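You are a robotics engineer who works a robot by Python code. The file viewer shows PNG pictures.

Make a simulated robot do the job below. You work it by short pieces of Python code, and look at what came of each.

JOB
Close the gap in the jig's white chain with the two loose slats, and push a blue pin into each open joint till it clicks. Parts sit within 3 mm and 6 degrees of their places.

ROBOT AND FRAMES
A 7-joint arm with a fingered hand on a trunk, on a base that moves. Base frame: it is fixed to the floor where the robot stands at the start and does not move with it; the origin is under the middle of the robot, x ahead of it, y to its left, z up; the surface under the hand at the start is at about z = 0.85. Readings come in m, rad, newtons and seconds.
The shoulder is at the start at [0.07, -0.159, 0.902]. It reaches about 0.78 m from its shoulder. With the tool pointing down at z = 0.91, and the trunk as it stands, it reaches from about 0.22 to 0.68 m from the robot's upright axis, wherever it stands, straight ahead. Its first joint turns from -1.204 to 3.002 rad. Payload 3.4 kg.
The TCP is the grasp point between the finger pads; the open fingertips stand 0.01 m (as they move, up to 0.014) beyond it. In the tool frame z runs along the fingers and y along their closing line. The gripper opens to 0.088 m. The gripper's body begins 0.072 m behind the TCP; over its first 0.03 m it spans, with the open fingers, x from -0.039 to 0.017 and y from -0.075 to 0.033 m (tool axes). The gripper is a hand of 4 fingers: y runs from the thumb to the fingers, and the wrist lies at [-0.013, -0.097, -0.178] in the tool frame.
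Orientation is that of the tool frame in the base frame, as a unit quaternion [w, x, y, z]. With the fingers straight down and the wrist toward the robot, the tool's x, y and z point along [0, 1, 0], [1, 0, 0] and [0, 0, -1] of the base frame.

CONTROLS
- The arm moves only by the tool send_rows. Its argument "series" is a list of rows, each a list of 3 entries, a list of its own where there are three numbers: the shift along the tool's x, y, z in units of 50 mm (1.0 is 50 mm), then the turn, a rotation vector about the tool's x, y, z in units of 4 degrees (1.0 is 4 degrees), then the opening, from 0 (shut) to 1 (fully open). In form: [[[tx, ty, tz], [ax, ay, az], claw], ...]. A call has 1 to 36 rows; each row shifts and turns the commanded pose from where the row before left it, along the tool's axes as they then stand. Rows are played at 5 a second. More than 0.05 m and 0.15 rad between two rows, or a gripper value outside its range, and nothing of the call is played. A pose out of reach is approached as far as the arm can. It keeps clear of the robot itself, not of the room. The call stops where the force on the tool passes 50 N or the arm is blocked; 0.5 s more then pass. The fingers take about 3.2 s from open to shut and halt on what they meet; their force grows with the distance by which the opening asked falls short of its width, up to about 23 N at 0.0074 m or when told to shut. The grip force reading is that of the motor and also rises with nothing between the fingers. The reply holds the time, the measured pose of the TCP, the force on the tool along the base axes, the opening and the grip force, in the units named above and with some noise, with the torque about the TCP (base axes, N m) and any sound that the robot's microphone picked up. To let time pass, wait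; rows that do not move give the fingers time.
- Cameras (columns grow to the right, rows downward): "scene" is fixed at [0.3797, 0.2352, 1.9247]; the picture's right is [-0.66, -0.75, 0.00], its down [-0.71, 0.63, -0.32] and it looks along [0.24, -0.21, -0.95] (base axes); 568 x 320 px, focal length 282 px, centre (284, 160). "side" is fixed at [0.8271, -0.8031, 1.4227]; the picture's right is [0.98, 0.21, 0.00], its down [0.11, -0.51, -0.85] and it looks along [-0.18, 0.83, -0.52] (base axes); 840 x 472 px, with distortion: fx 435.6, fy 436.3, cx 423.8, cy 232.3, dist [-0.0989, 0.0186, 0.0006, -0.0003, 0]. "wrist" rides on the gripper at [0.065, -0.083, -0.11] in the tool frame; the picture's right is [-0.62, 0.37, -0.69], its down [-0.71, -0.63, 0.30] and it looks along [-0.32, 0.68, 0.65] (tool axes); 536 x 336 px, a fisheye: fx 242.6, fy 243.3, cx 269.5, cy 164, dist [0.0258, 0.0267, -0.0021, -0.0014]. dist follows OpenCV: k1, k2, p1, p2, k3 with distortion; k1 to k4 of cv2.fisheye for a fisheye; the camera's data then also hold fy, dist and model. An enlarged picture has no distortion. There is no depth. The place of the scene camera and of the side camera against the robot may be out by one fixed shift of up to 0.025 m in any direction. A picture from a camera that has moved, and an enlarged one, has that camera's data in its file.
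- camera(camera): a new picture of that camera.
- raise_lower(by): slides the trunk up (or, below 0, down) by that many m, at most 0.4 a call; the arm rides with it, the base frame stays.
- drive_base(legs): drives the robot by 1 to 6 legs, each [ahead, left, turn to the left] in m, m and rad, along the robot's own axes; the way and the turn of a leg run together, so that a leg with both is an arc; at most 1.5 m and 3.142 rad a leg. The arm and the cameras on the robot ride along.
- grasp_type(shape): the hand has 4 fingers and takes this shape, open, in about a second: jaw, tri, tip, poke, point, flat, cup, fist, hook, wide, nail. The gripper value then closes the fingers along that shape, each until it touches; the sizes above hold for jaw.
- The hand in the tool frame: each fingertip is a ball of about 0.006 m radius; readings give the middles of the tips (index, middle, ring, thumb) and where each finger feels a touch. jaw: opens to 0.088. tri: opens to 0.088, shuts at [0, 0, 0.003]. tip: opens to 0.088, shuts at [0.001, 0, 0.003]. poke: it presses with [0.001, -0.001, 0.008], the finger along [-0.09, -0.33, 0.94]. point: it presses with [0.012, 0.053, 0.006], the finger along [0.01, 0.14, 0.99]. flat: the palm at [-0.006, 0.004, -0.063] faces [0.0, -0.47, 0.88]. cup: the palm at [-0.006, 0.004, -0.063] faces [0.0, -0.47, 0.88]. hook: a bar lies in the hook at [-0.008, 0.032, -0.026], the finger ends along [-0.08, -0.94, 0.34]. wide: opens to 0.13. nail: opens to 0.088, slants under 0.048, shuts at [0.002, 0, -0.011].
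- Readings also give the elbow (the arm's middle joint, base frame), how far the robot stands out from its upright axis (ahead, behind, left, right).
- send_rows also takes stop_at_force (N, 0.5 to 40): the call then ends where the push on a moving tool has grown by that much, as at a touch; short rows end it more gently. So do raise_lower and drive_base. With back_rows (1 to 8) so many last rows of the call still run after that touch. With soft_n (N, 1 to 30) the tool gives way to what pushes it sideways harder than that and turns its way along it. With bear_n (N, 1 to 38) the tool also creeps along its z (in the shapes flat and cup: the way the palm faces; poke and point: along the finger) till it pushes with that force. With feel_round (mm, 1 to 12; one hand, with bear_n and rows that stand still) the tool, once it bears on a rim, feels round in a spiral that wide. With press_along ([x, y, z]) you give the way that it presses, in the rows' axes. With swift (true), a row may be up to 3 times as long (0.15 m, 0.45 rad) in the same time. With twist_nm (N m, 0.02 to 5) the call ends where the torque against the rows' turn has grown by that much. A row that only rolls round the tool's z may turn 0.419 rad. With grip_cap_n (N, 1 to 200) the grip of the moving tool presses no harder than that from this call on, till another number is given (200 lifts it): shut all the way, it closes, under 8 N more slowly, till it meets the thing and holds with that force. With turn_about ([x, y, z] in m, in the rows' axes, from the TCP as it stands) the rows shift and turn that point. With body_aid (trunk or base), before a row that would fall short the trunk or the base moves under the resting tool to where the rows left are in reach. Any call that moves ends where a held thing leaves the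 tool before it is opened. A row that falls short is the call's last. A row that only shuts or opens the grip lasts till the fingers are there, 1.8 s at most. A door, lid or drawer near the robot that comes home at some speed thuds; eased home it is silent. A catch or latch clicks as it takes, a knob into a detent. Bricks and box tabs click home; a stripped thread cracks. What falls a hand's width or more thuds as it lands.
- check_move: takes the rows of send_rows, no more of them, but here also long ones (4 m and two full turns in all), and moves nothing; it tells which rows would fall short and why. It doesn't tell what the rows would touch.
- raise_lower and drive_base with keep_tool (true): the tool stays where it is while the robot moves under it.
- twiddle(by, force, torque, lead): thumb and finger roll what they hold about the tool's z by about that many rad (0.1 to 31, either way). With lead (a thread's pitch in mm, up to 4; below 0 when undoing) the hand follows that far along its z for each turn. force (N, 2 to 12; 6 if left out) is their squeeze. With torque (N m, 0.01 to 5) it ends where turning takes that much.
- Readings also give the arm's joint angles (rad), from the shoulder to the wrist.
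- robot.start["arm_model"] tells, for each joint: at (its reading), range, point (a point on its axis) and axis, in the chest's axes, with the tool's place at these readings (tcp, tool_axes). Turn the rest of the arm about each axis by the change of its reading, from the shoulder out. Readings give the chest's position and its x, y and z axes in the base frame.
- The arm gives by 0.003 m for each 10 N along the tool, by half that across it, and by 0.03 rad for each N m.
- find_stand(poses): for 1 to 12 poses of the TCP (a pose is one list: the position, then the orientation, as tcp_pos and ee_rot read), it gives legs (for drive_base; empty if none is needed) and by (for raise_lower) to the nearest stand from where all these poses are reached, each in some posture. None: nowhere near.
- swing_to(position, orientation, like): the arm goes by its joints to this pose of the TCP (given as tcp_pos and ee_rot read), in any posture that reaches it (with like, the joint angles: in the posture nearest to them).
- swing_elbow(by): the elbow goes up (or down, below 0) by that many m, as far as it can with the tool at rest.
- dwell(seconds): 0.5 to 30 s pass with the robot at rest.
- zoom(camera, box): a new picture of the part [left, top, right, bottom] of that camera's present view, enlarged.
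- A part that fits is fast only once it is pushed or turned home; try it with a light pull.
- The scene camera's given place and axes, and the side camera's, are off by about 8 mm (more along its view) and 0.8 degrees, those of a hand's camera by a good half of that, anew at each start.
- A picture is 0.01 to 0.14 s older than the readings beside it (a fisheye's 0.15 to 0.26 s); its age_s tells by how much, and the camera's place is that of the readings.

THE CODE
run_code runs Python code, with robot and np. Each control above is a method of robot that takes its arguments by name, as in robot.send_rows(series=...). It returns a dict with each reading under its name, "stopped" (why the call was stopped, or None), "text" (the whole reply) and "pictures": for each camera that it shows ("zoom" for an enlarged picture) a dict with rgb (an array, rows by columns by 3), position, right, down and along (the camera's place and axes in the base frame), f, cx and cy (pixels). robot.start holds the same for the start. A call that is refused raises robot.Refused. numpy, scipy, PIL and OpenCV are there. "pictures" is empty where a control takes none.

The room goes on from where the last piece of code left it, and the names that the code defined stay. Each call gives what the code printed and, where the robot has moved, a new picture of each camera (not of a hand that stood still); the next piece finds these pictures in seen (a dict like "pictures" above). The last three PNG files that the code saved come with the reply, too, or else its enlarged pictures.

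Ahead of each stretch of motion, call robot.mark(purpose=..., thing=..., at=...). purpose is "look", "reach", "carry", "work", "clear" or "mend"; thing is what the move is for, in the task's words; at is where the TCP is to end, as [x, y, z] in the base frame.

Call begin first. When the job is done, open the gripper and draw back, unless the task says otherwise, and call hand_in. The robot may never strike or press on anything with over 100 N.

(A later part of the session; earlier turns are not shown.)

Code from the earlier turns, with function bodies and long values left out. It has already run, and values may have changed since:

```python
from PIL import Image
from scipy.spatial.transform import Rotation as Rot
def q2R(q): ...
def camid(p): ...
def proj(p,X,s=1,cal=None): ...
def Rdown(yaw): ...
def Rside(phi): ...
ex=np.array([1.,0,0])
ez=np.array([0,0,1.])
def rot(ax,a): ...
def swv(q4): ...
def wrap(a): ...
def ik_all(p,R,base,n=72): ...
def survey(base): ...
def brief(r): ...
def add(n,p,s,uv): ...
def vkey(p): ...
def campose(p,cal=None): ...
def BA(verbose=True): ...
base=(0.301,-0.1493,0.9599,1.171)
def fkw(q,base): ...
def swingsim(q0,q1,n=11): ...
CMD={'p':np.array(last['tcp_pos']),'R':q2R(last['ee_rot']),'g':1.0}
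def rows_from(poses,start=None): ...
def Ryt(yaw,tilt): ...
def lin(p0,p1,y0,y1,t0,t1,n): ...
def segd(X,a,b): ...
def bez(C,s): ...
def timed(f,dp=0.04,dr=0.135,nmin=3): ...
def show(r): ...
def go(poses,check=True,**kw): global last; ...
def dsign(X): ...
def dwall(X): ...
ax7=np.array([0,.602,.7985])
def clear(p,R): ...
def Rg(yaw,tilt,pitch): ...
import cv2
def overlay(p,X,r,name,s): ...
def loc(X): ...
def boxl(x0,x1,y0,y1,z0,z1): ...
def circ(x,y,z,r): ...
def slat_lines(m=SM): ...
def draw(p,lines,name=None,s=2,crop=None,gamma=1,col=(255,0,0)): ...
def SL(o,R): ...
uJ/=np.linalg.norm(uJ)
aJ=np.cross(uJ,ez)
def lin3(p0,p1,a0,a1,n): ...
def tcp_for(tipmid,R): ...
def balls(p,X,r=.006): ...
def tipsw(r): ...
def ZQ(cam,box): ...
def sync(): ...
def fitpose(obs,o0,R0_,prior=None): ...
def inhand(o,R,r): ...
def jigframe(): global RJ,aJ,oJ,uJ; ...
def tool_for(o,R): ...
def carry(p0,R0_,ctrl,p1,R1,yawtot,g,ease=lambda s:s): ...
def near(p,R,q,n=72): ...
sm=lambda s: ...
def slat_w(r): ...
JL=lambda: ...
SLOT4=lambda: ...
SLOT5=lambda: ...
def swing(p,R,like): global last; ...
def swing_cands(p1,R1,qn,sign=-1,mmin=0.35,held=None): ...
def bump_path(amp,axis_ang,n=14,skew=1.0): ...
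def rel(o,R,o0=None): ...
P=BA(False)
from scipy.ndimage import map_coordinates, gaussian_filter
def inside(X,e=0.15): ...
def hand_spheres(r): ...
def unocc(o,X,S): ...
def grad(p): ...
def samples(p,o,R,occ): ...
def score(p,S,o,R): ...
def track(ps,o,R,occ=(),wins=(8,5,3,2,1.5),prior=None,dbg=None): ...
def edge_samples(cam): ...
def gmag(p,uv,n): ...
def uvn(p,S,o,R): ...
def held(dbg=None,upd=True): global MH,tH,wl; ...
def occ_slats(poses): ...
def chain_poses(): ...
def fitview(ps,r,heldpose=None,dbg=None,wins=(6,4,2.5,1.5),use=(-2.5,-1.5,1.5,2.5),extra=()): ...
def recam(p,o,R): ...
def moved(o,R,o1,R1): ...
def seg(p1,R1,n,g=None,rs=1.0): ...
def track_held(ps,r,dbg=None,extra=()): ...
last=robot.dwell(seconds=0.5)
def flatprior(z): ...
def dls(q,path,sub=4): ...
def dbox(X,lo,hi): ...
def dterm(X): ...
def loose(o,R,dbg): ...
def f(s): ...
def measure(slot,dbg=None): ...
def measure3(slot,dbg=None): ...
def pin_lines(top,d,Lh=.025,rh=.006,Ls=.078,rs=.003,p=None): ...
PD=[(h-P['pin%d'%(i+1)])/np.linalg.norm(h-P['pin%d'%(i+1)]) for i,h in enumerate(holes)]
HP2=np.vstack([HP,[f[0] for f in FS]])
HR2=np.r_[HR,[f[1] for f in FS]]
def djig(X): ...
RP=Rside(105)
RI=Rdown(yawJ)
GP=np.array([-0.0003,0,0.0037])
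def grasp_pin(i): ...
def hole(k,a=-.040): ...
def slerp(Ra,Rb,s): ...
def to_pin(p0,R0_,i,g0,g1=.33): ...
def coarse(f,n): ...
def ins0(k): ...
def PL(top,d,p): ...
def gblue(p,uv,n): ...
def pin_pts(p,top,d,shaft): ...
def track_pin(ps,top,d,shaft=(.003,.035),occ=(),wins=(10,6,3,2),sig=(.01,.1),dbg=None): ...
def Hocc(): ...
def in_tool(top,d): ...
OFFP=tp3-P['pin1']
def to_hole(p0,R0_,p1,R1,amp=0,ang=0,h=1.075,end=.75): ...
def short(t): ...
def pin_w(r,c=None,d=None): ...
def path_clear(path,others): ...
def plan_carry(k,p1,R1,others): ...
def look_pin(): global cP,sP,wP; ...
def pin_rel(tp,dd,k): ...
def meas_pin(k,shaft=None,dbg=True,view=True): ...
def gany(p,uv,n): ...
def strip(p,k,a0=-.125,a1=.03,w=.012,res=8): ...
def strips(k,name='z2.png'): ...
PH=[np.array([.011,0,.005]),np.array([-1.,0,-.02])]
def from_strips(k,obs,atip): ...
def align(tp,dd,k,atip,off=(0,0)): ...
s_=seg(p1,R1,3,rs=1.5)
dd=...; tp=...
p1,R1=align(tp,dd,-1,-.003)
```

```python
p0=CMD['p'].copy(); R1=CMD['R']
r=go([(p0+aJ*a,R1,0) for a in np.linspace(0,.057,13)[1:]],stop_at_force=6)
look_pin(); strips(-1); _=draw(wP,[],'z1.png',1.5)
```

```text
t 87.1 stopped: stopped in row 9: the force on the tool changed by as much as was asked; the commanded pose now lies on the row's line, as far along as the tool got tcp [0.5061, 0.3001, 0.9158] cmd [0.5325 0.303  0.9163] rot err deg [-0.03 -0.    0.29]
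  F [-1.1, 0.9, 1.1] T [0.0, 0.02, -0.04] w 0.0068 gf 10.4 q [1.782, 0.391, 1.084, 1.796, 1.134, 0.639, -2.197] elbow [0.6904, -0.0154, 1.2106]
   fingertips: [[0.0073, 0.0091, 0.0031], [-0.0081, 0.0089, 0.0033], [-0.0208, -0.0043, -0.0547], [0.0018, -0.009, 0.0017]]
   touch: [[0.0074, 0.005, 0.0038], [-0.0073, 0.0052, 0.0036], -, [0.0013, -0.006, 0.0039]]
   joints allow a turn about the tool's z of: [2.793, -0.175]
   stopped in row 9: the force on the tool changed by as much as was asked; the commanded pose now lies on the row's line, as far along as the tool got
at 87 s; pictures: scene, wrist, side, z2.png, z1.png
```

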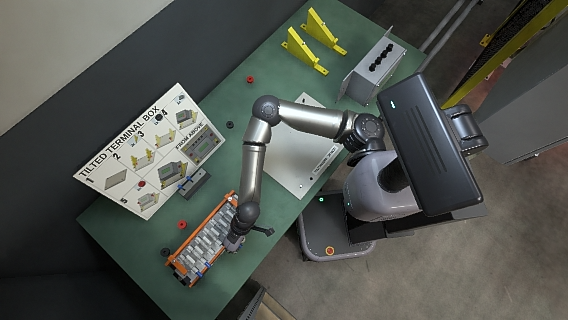

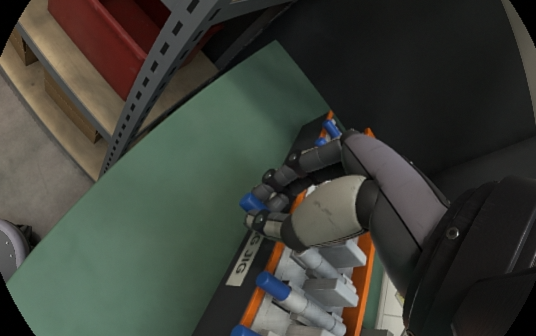

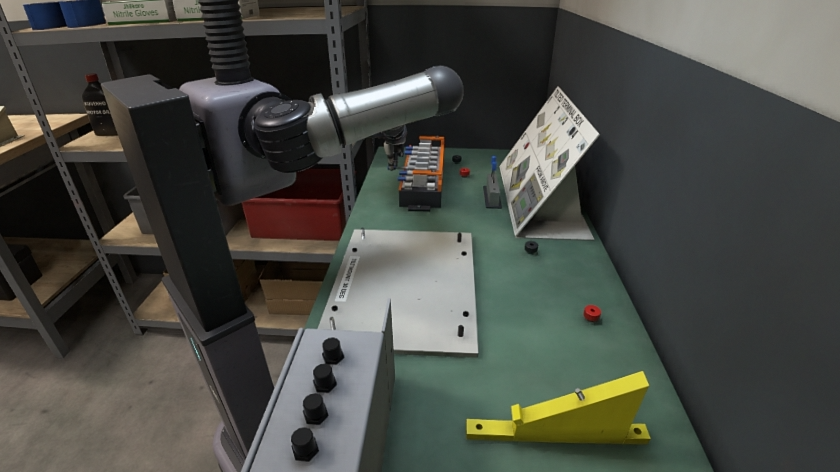

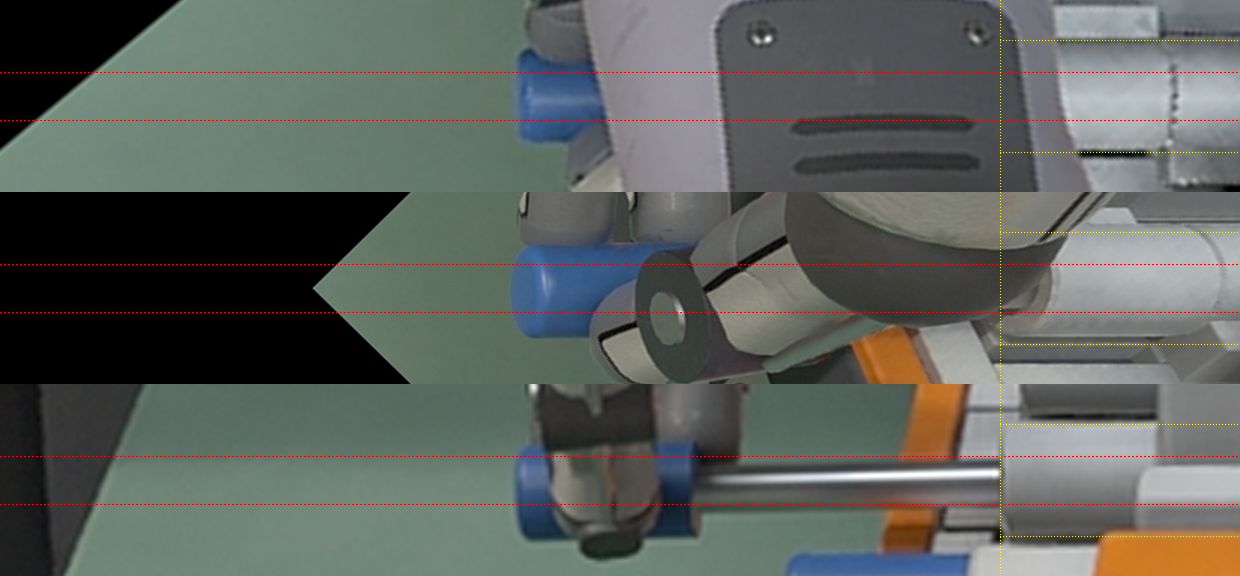

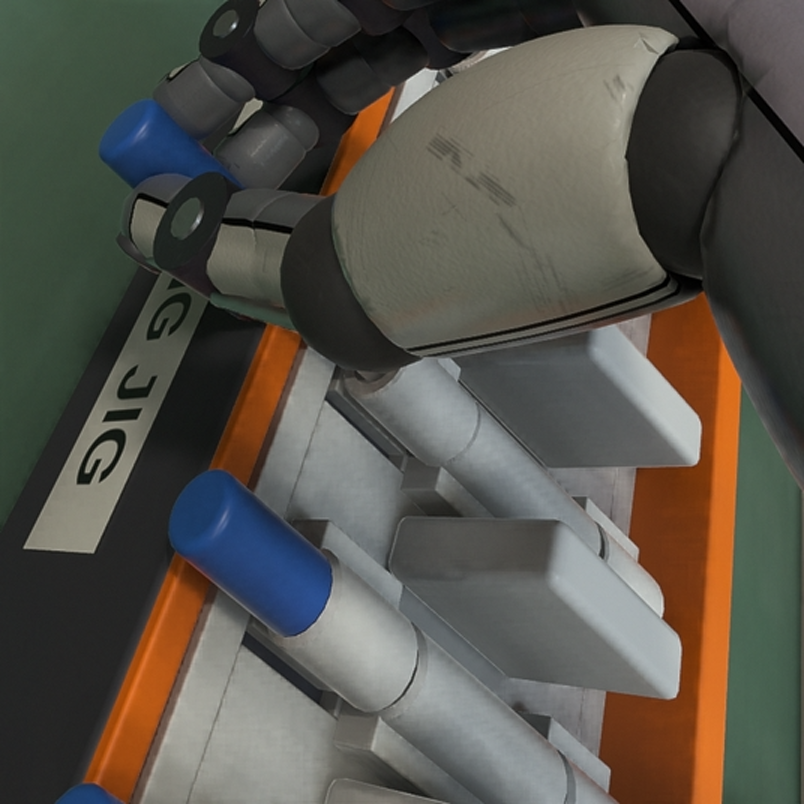

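```python
p0=CMD['p']+[0,0,.0017]; R1=CMD['R']
r=go([(p0,R1,0)]+[(p0+aJ*a,R1,0) for a in np.linspace(0,.027,10)[1:]],stop_at_force=6)
look_pin(); strips(-1)
```

```text
t 89.6 stopped: None tcp [0.531, 0.3031, 0.9185] cmd [0.5328 0.3041 0.9175] rot err deg [-0.12  0.11  0.23]
  F [-2.8, -0.5, 2.4] T [0.03, -0.02, -0.01] w 0.0032 gf 5.0 q [1.799, 0.426, 1.059, 1.758, 1.223, 0.592, -2.314] elbow [0.6964, -0.025, 1.2185]
   fingertips: [[0.0074, 0.0056, 0.003], [-0.0079, 0.0064, 0.0021], [-0.0208, -0.0049, -0.0526], [0.0018, -0.0027, 0.0007]]
   touch: [-, [-0.0067, 0.0025, 0.0056], -, [0.0021, -0.0002, 0.0054]]
   joints allow a turn about the tool's z of: [2.793, -0.175]
at 90 s; pictures: scene, wrist, side, z2.png
```

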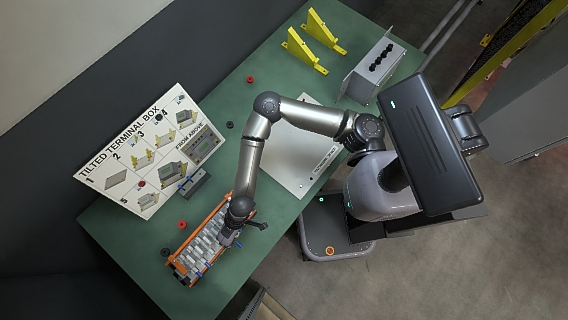

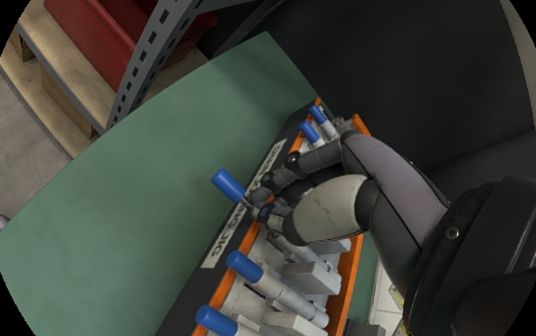

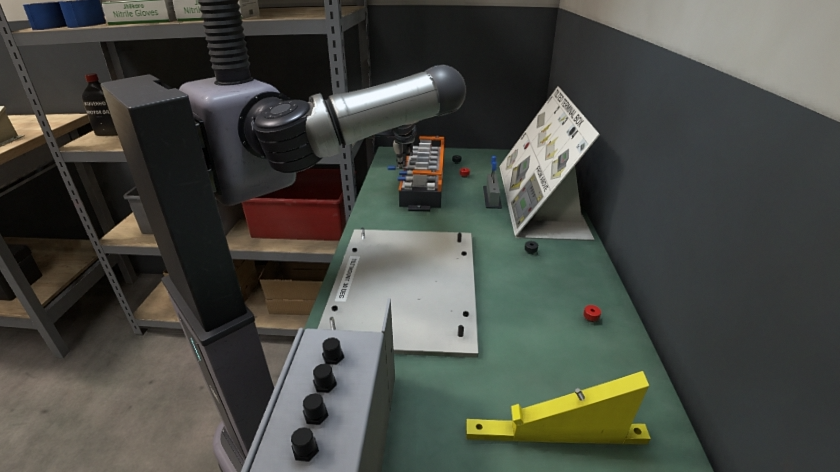

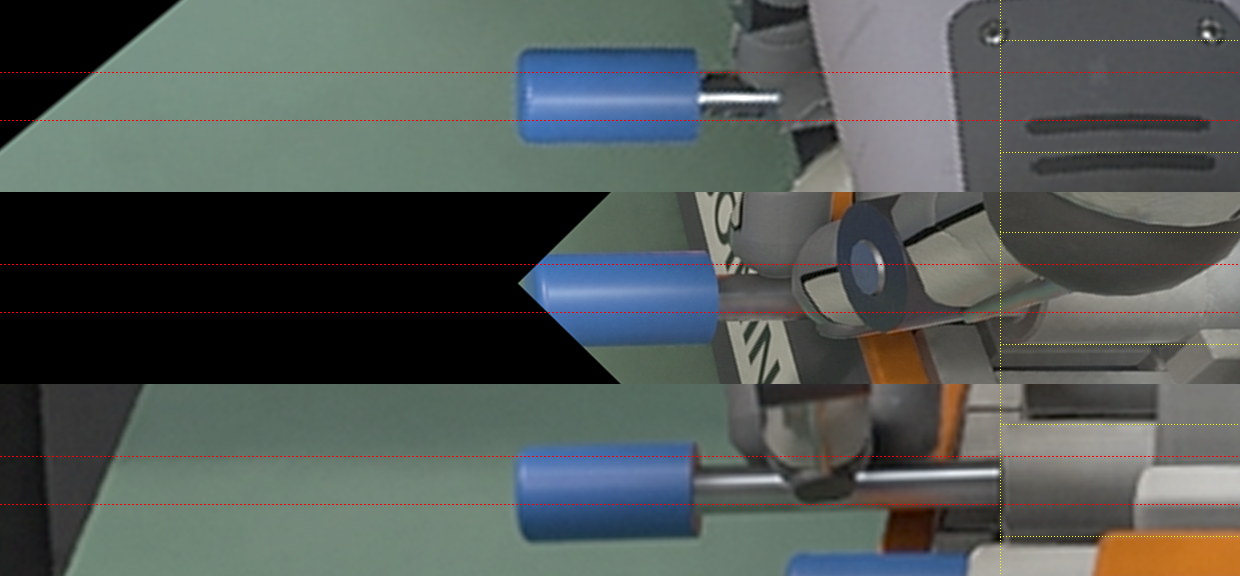

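```python
robot.mark(purpose='mend',thing='first blue pin, stuck half way',at=(hole(-1,-.119)-RI@[0,.006,.003]).tolist())
sync(); p0=CMD['p'].copy(); R1=CMD['R']
OFFH=np.array([0,0,.0015])
MID=np.array([-.008,.006,.003])
def push_pose(k,aend,R=RI,dz=0): return hole(k,aend-.0065)+[0,0,dz]-R@MID+OFFH
p1=push_pose(-1,-.1005-.006,dz=-.001); print((p1-p0)@RJ*1000)
path=[(p0,R1,.2),(p0+[0,0,.003],R1,.2)]+[(bez([p0+[0,0,.003],(p0+p1)/2+[0,0,.012]+uJ*.003,p1+[0,0,.008]-aJ*.004+uJ*.004,p1],s),slerp(R1,RI,s),g) for s,g in((.15,.2),(.35,.2),(.55,.2),(.8,.1),(1,0))]
r=go(path)
look_pin(); strips(-1)
```

```text
[-61.948   -7.2051  -5.8691]
t 92.3 stopped: None tcp [0.4712, 0.2878, 0.911] cmd [0.4708 0.2867 0.9126] rot err deg [-0.13  0.22 -0.13]
  F [-0.2, -0.3, 0.2] T [-0.02, -0.04, -0.01] w 0.0001 gf 4.3 q [1.773, 0.342, 1.1, 1.878, 1.004, 0.721, -2.025] elbow [0.6826, -0.0012, 1.2113]
   fingertips: [[0.0077, 0.0045, 0.0037], [-0.0073, 0.003, 0.0045], [-0.0206, -0.0056, -0.046], [-0.0002, -0.006, 0.0033]]
   joints allow a turn about the tool's z of: [5.76, -0.349]
at 92 s; pictures: scene, wrist, side, z2.png
```

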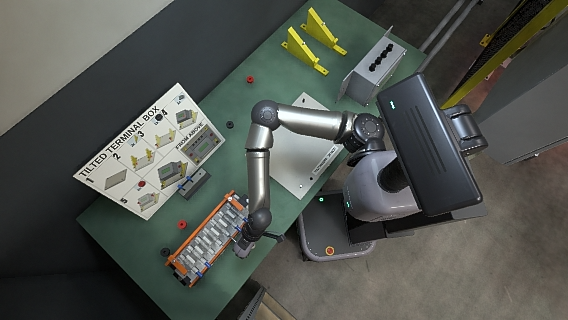

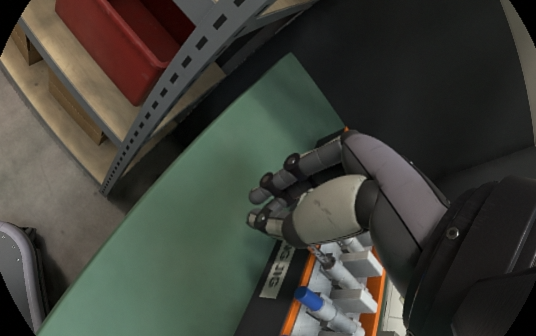

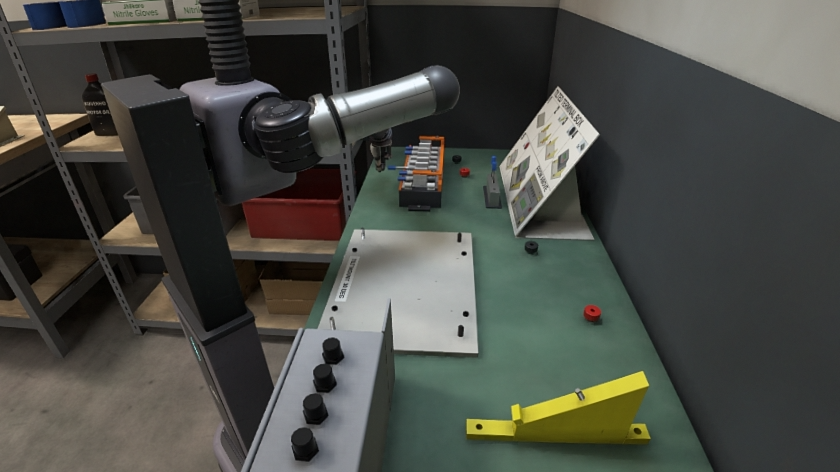

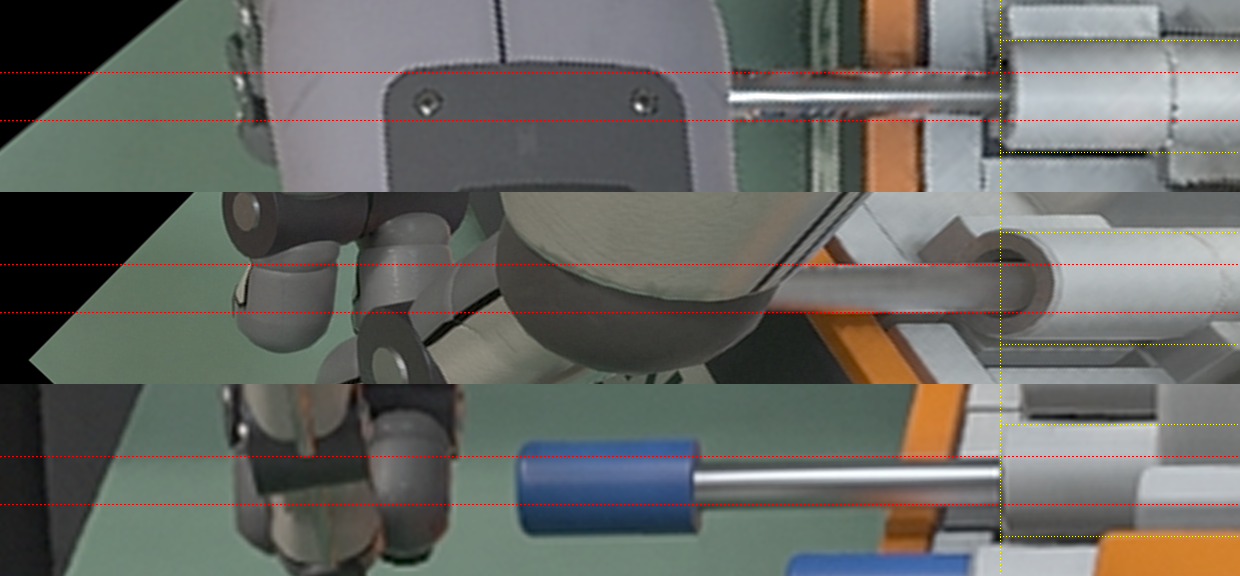

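```python
robot.mark(purpose='work',thing='first blue pin',at=(CMD['p']+aJ*.047).tolist())
p0=CMD['p']+RJ@[0,.0025,.0028]
r=go([(p0+aJ*a,RI,0) for a in np.r_[.004,.007,np.arange(.009,.0255,.002)]],stop_at_force=10)
look_pin(); strips(-1)
```

```text
t 94.9 stopped: stopped in row 10: the force on the tool changed by as much as was asked; the commanded pose now lies on the row's line, as far along as the tool got tcp [0.4845, 0.2908, 0.9134] cmd [0.4952 0.2929 0.9154] rot err deg [-0.16  0.56  0.33]
  F [-4.3, -1.0, -0.4] T [-0.01, -0.03, -0.03] w 0.0001 gf 3.4 q [1.791, 0.36, 1.082, 1.85, 1.059, 0.674, -2.091] elbow [0.6845, -0.0069, 1.2161]
   fingertips: [[0.0074, 0.0025, 0.0034], [-0.0073, 0.003, 0.0033], [-0.0208, -0.0048, -0.0518], [0.0006, -0.0037, 0.0026]]
   touch: [-, [-0.0089, 0.0031, 0.002], -, -]
   joints allow a turn about the tool's z of: [2.967, -0.175]
   stopped in row 10: the force on the tool changed by as much as was asked; the commanded pose now lies on the row's line, as far along as the tool got
at 95 s; pictures: scene, wrist, side, z2.png
```

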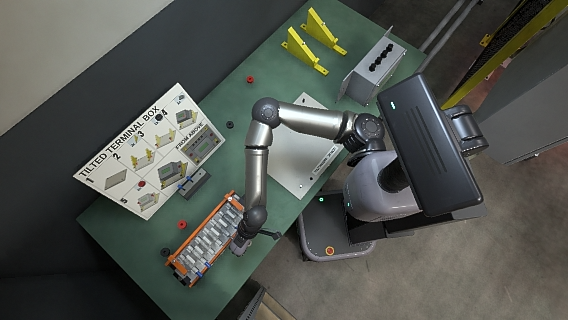

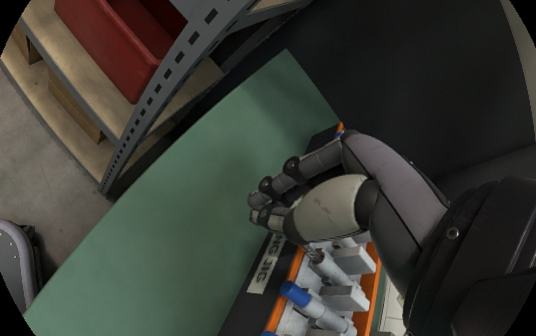

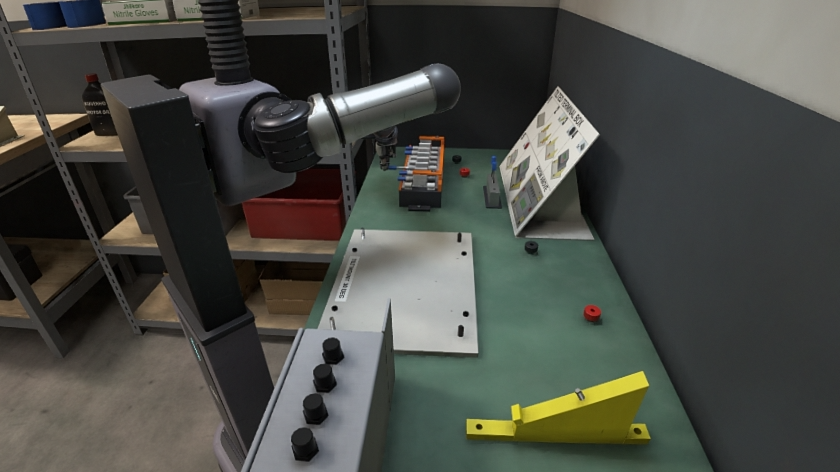

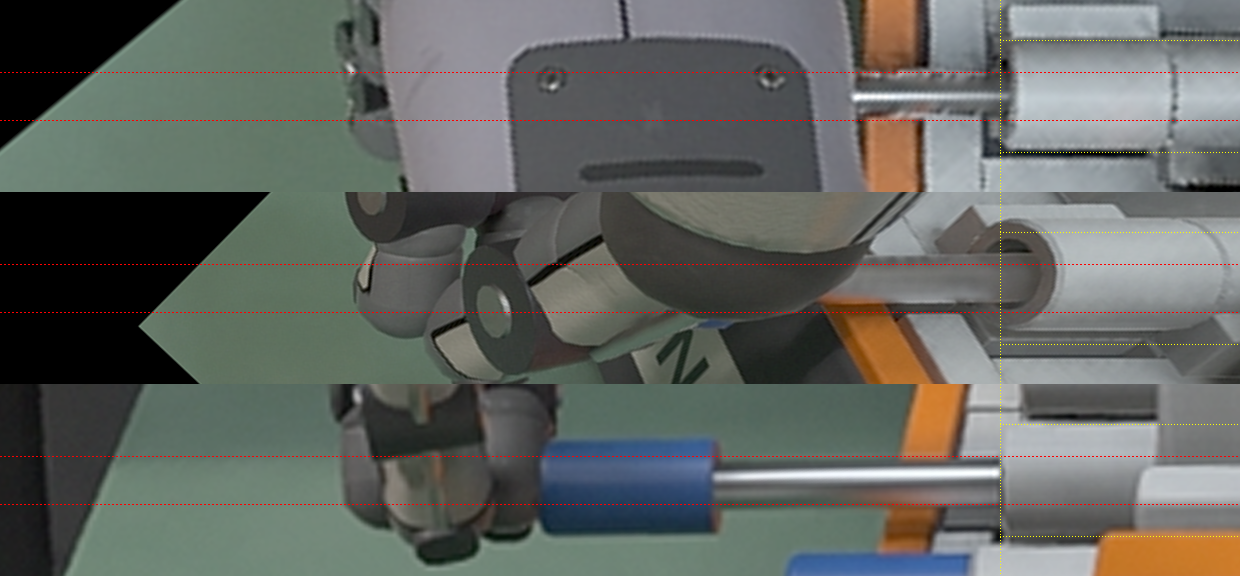

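```python
p0=CMD['p'].copy(); R1=CMD['R']
r=go([(p0+aJ*a,R1,0) for a in np.arange(.002,.0165,.002)],stop_at_force=14)
look_pin(); strips(-1)
```

```text
t 96.9 stopped: None tcp [0.497, 0.2933, 0.915] cmd [0.5003 0.2932 0.9134] rot err deg [ 0.03 -0.34 -0.23]
  F [-8.3, -0.9, 0.1] T [0.01, 0.0, 0.02] w 0.0001 gf 3.3 q [1.801, 0.377, 1.065, 1.834, 1.084, 0.653, -2.129] elbow [0.6877, -0.01, 1.2193]
   fingertips: [[0.0074, 0.0025, 0.0034], [-0.0073, 0.003, 0.0033], [-0.0208, -0.0048, -0.0518], [0.0006, -0.0037, 0.0026]]
   touch: [-, [-0.0092, 0.0027, 0.0017], -, -]
   joints allow a turn about the tool's z of: [2.967, -0.175]
at 97 s; pictures: scene, wrist, side, z2.png
```

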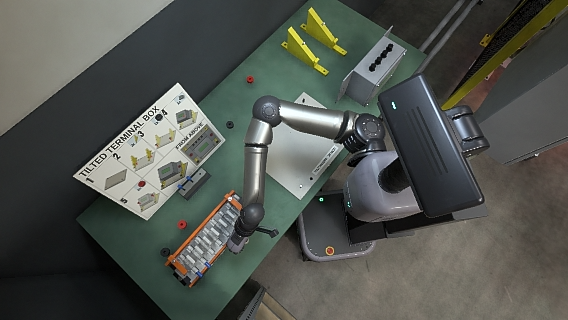

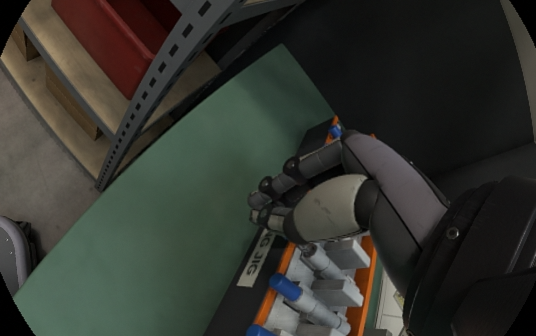

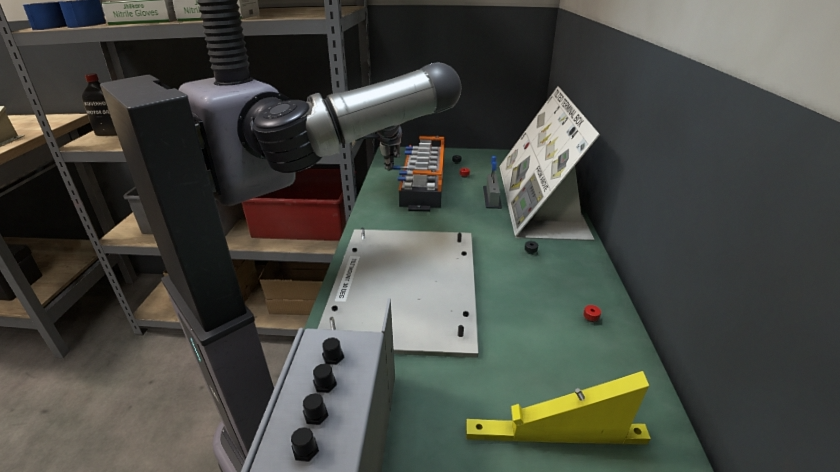

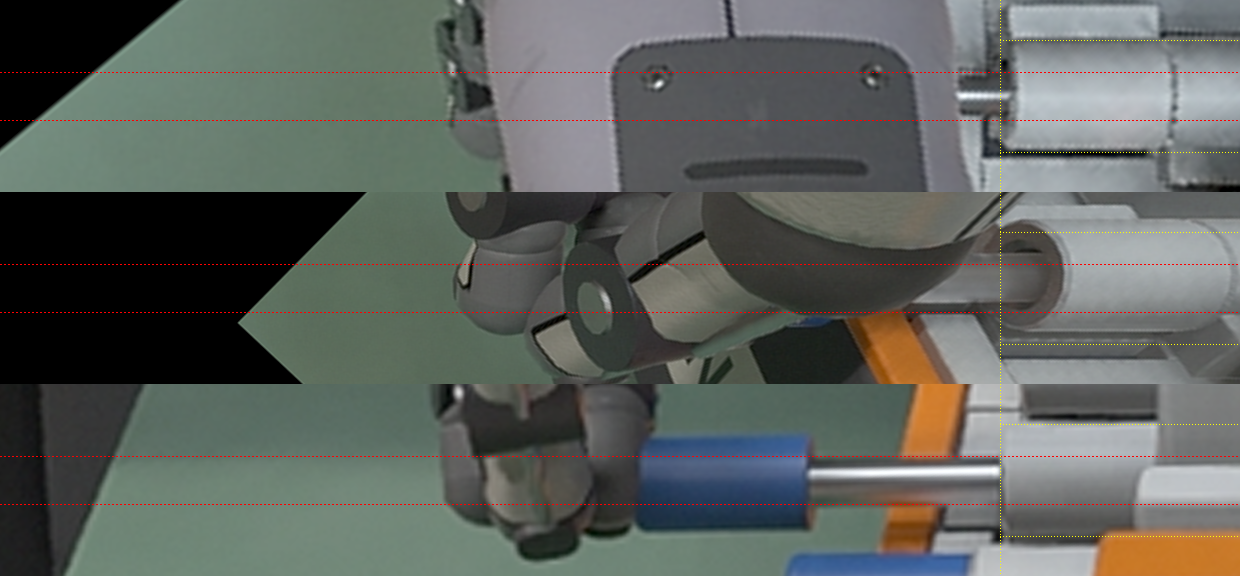

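```python
p0=CMD['p'].copy(); R1=CMD['R']
r=go([(p0+aJ*a,R1,0) for a in np.r_[np.arange(.003,.0185,.003),.020,.022,.024,.0255]],stop_at_force=14)
look_pin(); strips(-1)
```

```text
t 99.2 stopped: None tcp [0.5218, 0.2968, 0.9155] cmd [0.5255 0.297  0.9134] rot err deg [ 0.03 -0.34 -0.11]
  F [-11.2, -1.6, 0.6] T [0.0, 0.03, 0.03] w 0.0001 gf 2.7 q [1.817, 0.41, 1.037, 1.798, 1.152, 0.602, -2.225] elbow [0.6955, -0.0196, 1.2225]
   fingertips: [[0.0074, 0.0025, 0.0034], [-0.0073, 0.003, 0.0033], [-0.0208, -0.0048, -0.0518], [0.0006, -0.0037, 0.0026]]
   touch: [-, [-0.009, 0.0035, 0.0017], -, -]
   joints allow a turn about the tool's z of: [2.967, -0.175]
   heard: snap
at 99 s; pictures: scene, wrist, side, z2.png
```

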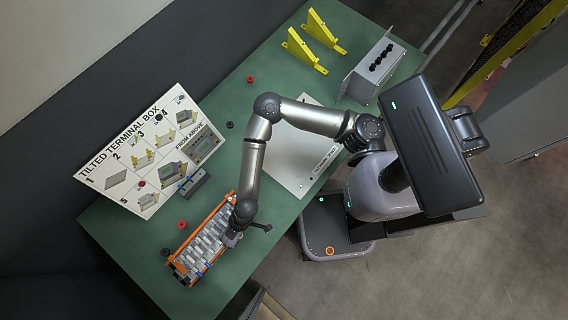

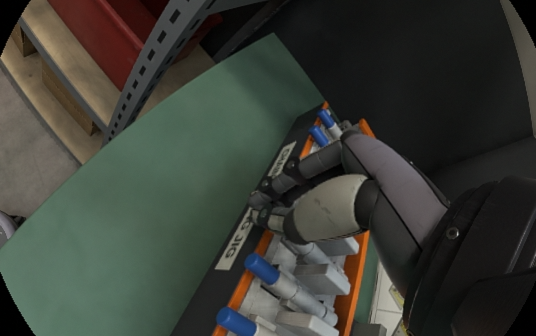

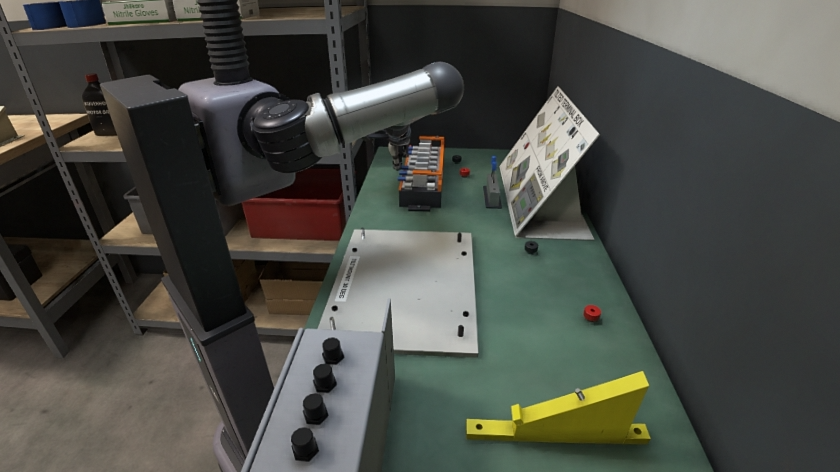

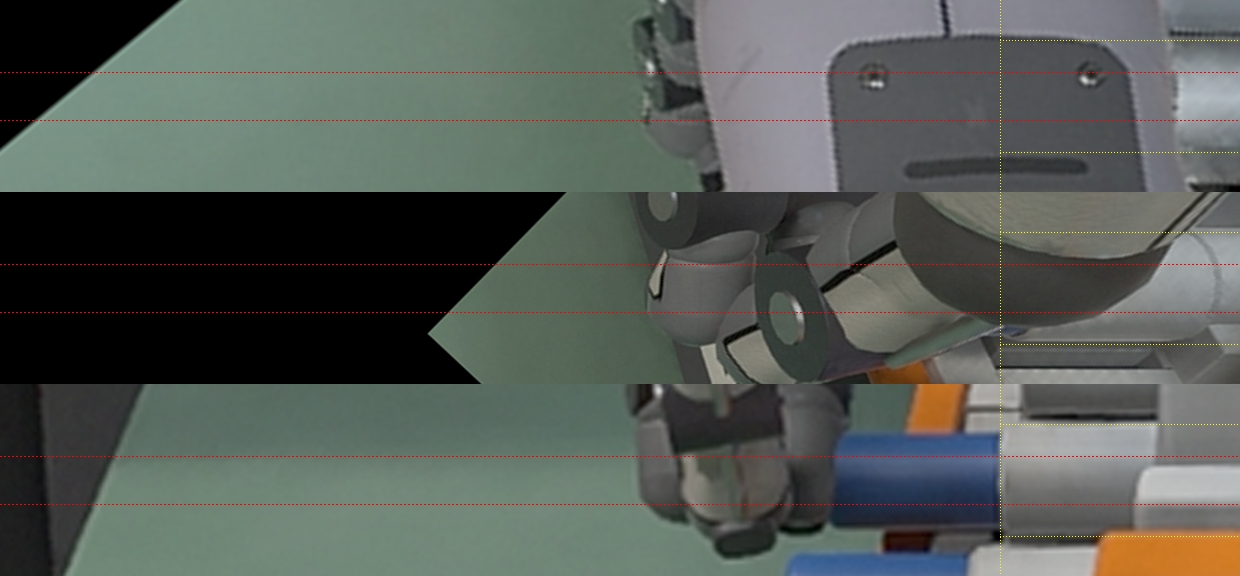

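```python
def grasp_pin(i): return P['pin%d'%i]+OFFP-[0,0,.011]-RP@GP
def to_pin(p0,R0_,i,g0,g1=.3,amp=0,ang=0):
    pre=grasp_pin(i)-RP[:,2]*.016; ax=np.cos(np.radians(ang))*ex+np.sin(np.radians(ang))*np.cross(ax7,ex)
    def f(s):
        u=np.clip((s-.08)/.77,0,1)
        return bez([p0,p0+[-.015,0,.15],pre+[-.06,-.05,.11],pre-RP[:,2]*.05,pre],s),slerp(R0_,RP,u)@rot(ax,np.radians(amp)*np.sin(np.pi*u)),g0+(g1-g0)*np.clip(3*s-.6,0,1)
    return f
def reach_pin(i,others):
    sp=ZQ('side',[430,140,570,219]); sc=ZQ('scene',[160,145,255,198])
    tp,dd=track_pin([sp,sc],P['pin%d'%i],PD[i-1],shaft=(.003,.004),sig=(.002,.005),wins=(10,6,3)); print('pin moved by',(tp-P['pin%d'%i])*1000); assert np.linalg.norm(tp-P['pin%d'%i])<.002
    p0=CMD['p']-aJ*.009+[0,0,.002]; R0_=CMD['R'].copy()
    for amp,ang in((0,0),(8,0),(8,90),(-8,90),(-8,0),(14,45)):
        path=[(p0,R0_,0)]+timed(to_pin(p0,R0_,i,0,amp=amp,ang=ang),dp=.034,dr=.125)
        t=short(robot.check_move(series=rows_from(path+[(grasp_pin(i),RP,.3),(grasp_pin(i)+[0,0,.052],RP,.3)]))['text'])
        Q=dls(last['joint angles'],path,2); E=np.array([fkw(q,base)[2][3] for q in Q]); print(amp,ang,t,np.round(Q[-1],2),E[-1],'elbow-box',(dterm(E)-.055).min(),E[:,2].min())
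        if t=='OK': break
    c=[]
    for p,R,g in path[3:]:
        X=HP2@R.T+p; c.append([(dsign(X)-HR2).min(),(djig(X)-HR2).min(),min([1]+[segd(x,P['pin%d'%j],P['pin%d'%j]-[0,0,.06])-r_-.006 for x,r_ in zip(X,HR2) for j in others+[i]])])
    print(np.min(c,0)); assert np.min(c)>.006
    robot.mark(purpose='reach',thing='next blue pin in the holder',at=grasp_pin(i).tolist())
    return go(path+[path[-1]])
r=reach_pin(2,[3])
def see_head(i):
    w=ZQ('wrist',[190,140,330,280]); sc=ZQ('scene',[160,145,255,198])
    tp,dd=track_pin([w],P['pin%d'%i]+OFFP,PD[i-1],shaft=(.003,.004),occ=Hocc(),sig=(.0007,.005),wins=(14,10,6,3,2),dbg=[('z1.png',2,(100,250,900,950))])
    print((tp-P['pin%d'%i])*1000,in_tool(tp,dd))
    u,v=proj(sc,P['pin%d'%i],4).astype(int); draw(sc,balls(sc,tipsw(last))+PL(P['pin%d'%i],PD[i-1],sc),'z2.png',4,(u-300,v-350,u+500,v+250),gamma=.8)
    return tp,dd
tp,dd=see_head(2)
```

```text
pin fit [49, 63] 0.22
pin moved by [-0.1105  0.0352  0.1172]
0 0 OK [ 0.15  0.63  2.57  1.65 -0.19  0.07 -0.73] [ 0.6295 -0.2212  0.9428] elbow-box 0.06580852427009917 0.9428356340577321
[0.0268 0.039  0.0095]
t 104.2 stopped: None tcp [0.8026, 0.2656, 0.9503] cmd [0.8001 0.2676 0.9473] rot err deg [ 0.1  -0.8  -0.41]
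  F [0.1, 0.6, 0.1] T [0.01, -0.02, 0.0] w 0.0279 gf 0.1 q [0.384, 0.812, 2.485, 1.583, -1.155, 0.251, 0.454] elbow [0.683, -0.214, 0.9888]
   fingertips: [[0.0068, 0.0194, 0.0033], [-0.0068, 0.0185, 0.0036], [-0.0204, -0.0058, -0.0472], [0.0002, -0.0201, 0.0022]]
   joints allow a turn about the tool's z of: [0.0, 0.0]
pin fit [44] 0.19
[-0.1171  1.4477  2.9267] (array([-3.615 , -2.737 , 23.5949]), array([-0.9998,  0.0111,  0.0184]))
at 104 s; pictures: scene, wrist, side, z1.png, z2.png
```

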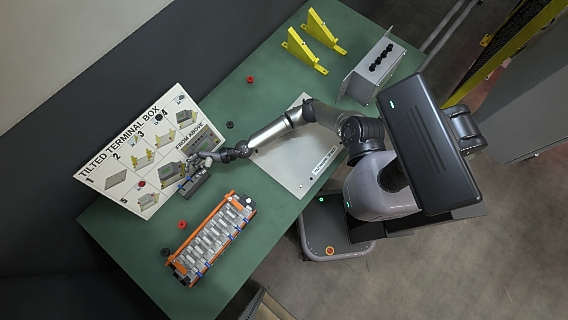

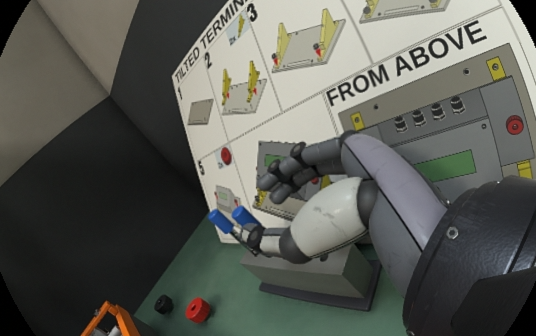

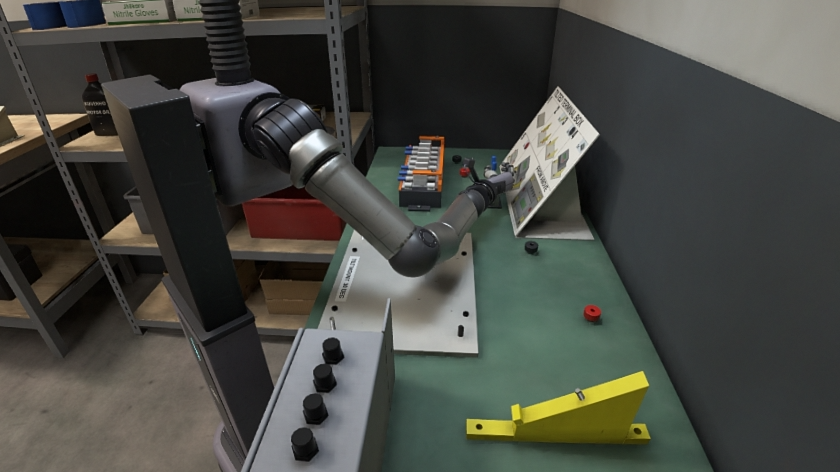

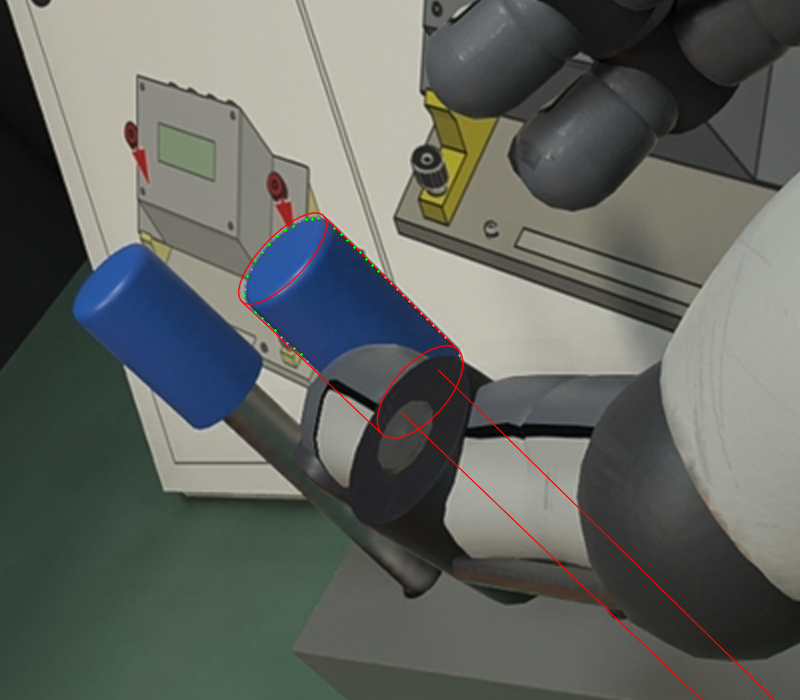

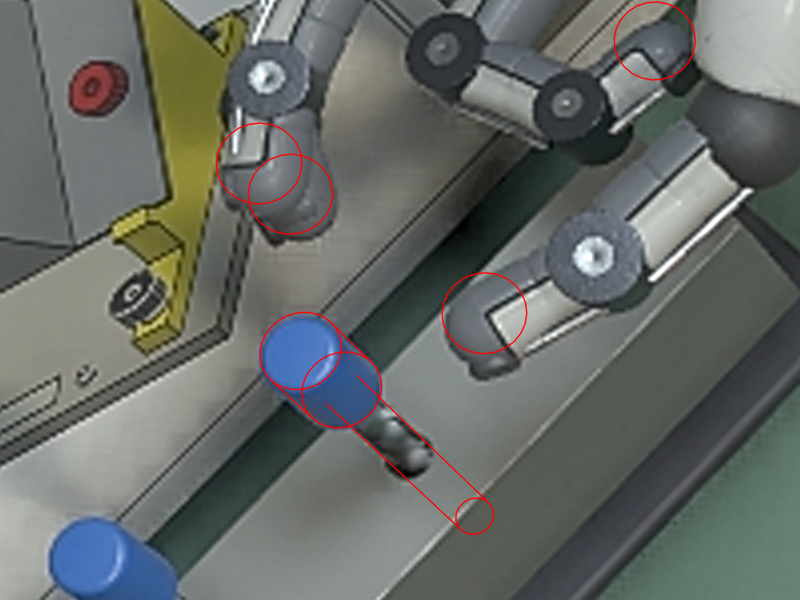

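```python
GP=np.array([-0.0003,0,0.0022])
def syncR(): sync(); CMD['R']=q2R(last['ee_rot'])
def take_pin(i,off):
    syncR(); tp=P['pin%d'%i]+np.array(off)/1000; dd=PD[i-1]; g=tp+dd*.011-RP@GP
    r=go(seg(g,RP,3)+[(g,RP,CMD['g'])],stop_at_force=4); assert not r['stopped']
    w=ZQ('wrist',[200,140,330,270]); tp2,dd2=track_pin([w],tp,dd,shaft=(.003,.004),occ=Hocc(),sig=(.0007,.005))
    c=campose(w)[0]; rayd=tp2+dd2*.011-c; rayd/=np.linalg.norm(rayd); tp3=tp2-rayd*((tp2-tp)@rayd); print(in_tool(tp2,dd2),in_tool(tp3,dd2))
    e=tp3+dd*.011-RP@GP-last['tcp_pos']; print('corr',e*1000); assert np.linalg.norm(e)<.004
    g=CMD['p']+e*.8
    r=go([(g,RP,.22),(g,RP,0),(g,RP,0)],grip_cap_n=10)
    draw(ZQ('wrist',[200,140,330,270]),[],'z1.png',1.5)
    sc=ZQ('scene',[160,145,255,198]); u,v=proj(sc,P['pin%d'%i],4).astype(int); draw(sc,[],'z2.png',4,(u-300,v-350,u+500,v+250),gamma=.8)
take_pin(2,(-.5,0,3.2))
```

```text
t 105.5 stopped: None tcp [0.7928, 0.283, 0.948] cmd [0.7943 0.2842 0.9472] rot err deg [ 0.03  0.18 -0.  ]
  F [-0.3, -0.2, -0.6] T [0.0, -0.02, 0.0] w 0.0279 gf 0.2 q [0.487, 0.805, 2.347, 1.543, -1.145, 0.307, 0.501] elbow [0.6884, -0.1957, 0.9944]
   fingertips: [[0.0068, 0.0194, 0.0033], [-0.0068, 0.0185, 0.0036], [-0.0204, -0.0058, -0.0472], [0.0002, -0.0201, 0.0022]]
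   joints allow a turn about the tool's z of: [0.0, 0.0]
pin fit [55] 0.11
(array([-1.9392,  1.8875,  3.4998]), array([-0.9995,  0.029 ,  0.0141])) (array([-1.5701,  1.4248,  2.8987]), array([-0.9995,  0.029 ,  0.0141]))
corr [ 1.1875  1.0464 -1.2702]
t 107.8 stopped: None tcp [0.7933, 0.2861, 0.9471] cmd [0.7952 0.285  0.9462] rot err deg [0.   0.   0.06]
  F [0.9, 0.4, 0.8] T [0.03, -0.04, 0.01] w 0.0086 gf 10.3 q [0.492, 0.798, 2.347, 1.532, -1.154, 0.302, 0.506] elbow [0.6919, -0.1913, 0.9937]
   mean force: [1.11, 0.75, 0.29]
   fingertips: [[0.0075, 0.0092, 0.0034], [-0.0081, 0.0103, 0.0034], [-0.02, -0.0063, -0.0523], [-0.0001, -0.0102, 0.0027]]
   touch: [[0.0066, 0.005, 0.0023], [-0.0073, 0.0059, 0.001], -, [-0.0004, -0.0061, 0.0015]]
   joints allow a turn about the tool's z of: [0.0, 0.0]
at 108 s; pictures: scene, wrist, side, z1.png, z2.png
```

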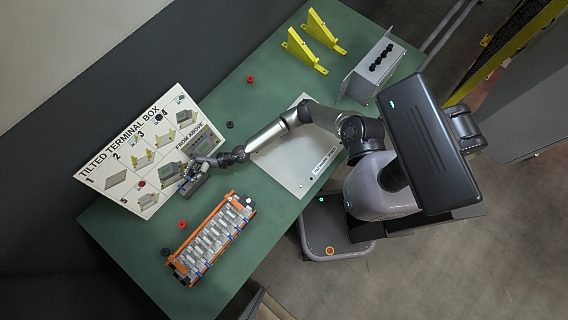

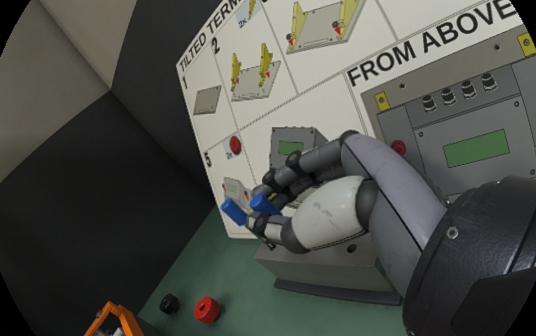

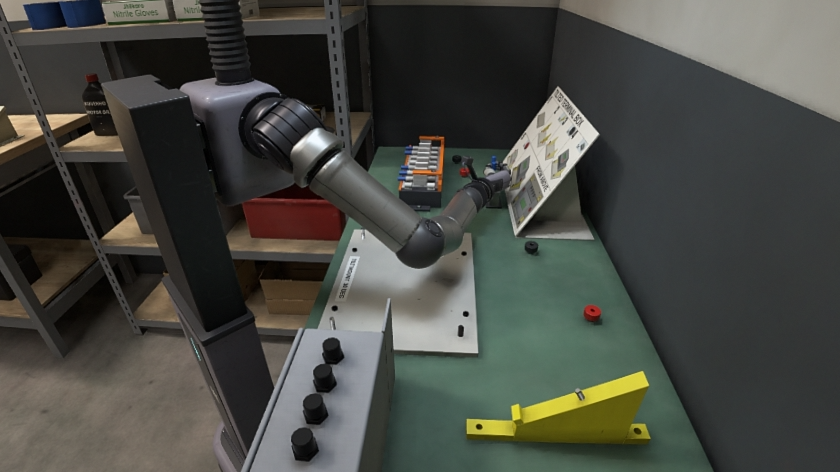

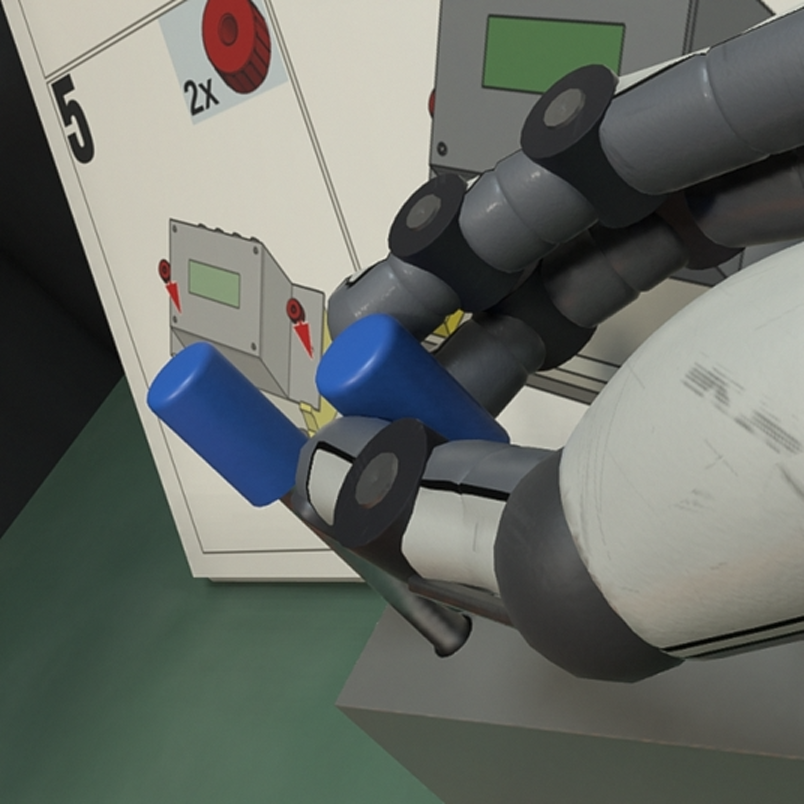

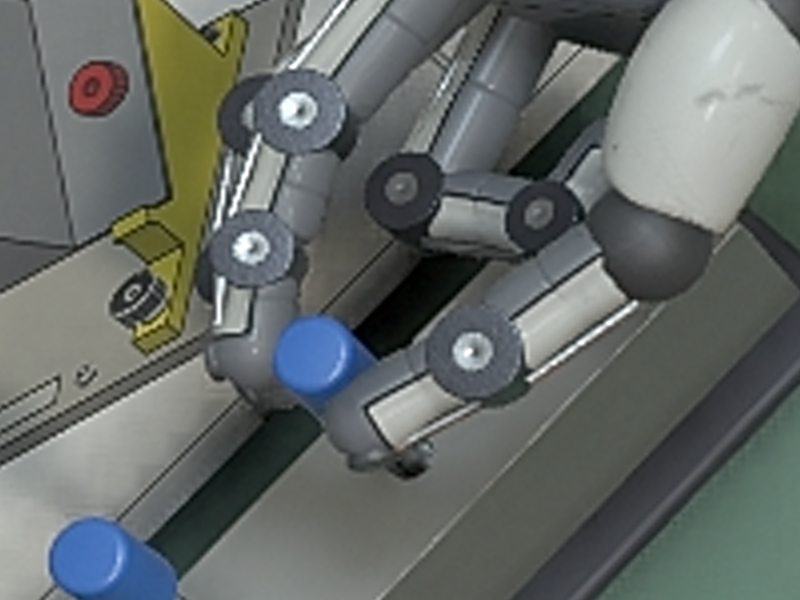

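```python
robot.mark(purpose='mend',thing='grip on the second blue pin',at=(CMD['p']+RP@[0,.002,-.002]).tolist())
p0=CMD['p'].copy(); g=p0+RP@[0,.002,-.002]
r=go([(p0,RP,.17),(g,RP,.17),(g,RP,0),(g,RP,0)],grip_cap_n=10)
def show_grip(i):
    draw(ZQ('wrist',[200,140,330,270]),[],'z1.png',1.5,(100,150,700,750))
    sc=ZQ('scene',[160,145,255,198]); u,v=proj(sc,P['pin%d'%i],4).astype(int); draw(sc,[],'z2.png',4,(u-300,v-350,u+500,v+250),gamma=.8)
show_grip(2)
```

```text
t 110.3 stopped: None tcp [0.7961, 0.2835, 0.9461] cmd [0.7977 0.2836 0.9462] rot err deg [ 0.03  0.18 -0.  ]
  F [-0.4, 1.5, 0.2] T [-0.01, 0.02, -0.02] w 0.006 gf 9.4 q [0.522, 0.822, 2.3, 1.529, -1.169, 0.323, 0.559] elbow [0.6934, -0.1941, 1.0031]
   mean force: [-0.25, 0.64, -0.17]
   fingertips: [[0.0078, 0.0069, 0.0045], [-0.0086, 0.0092, 0.0035], [-0.0215, -0.0059, -0.0535], [0.0003, -0.0105, 0.0017]]
   touch: [[0.0066, 0.0038, 0.0027], [-0.0089, 0.0043, 0.0011], -, [-0.0007, -0.0073, 0.0012]]
   joints allow a turn about the tool's z of: [0.0, 0.0]
at 110 s; pictures: scene, wrist, side, z1.png, z2.png
```

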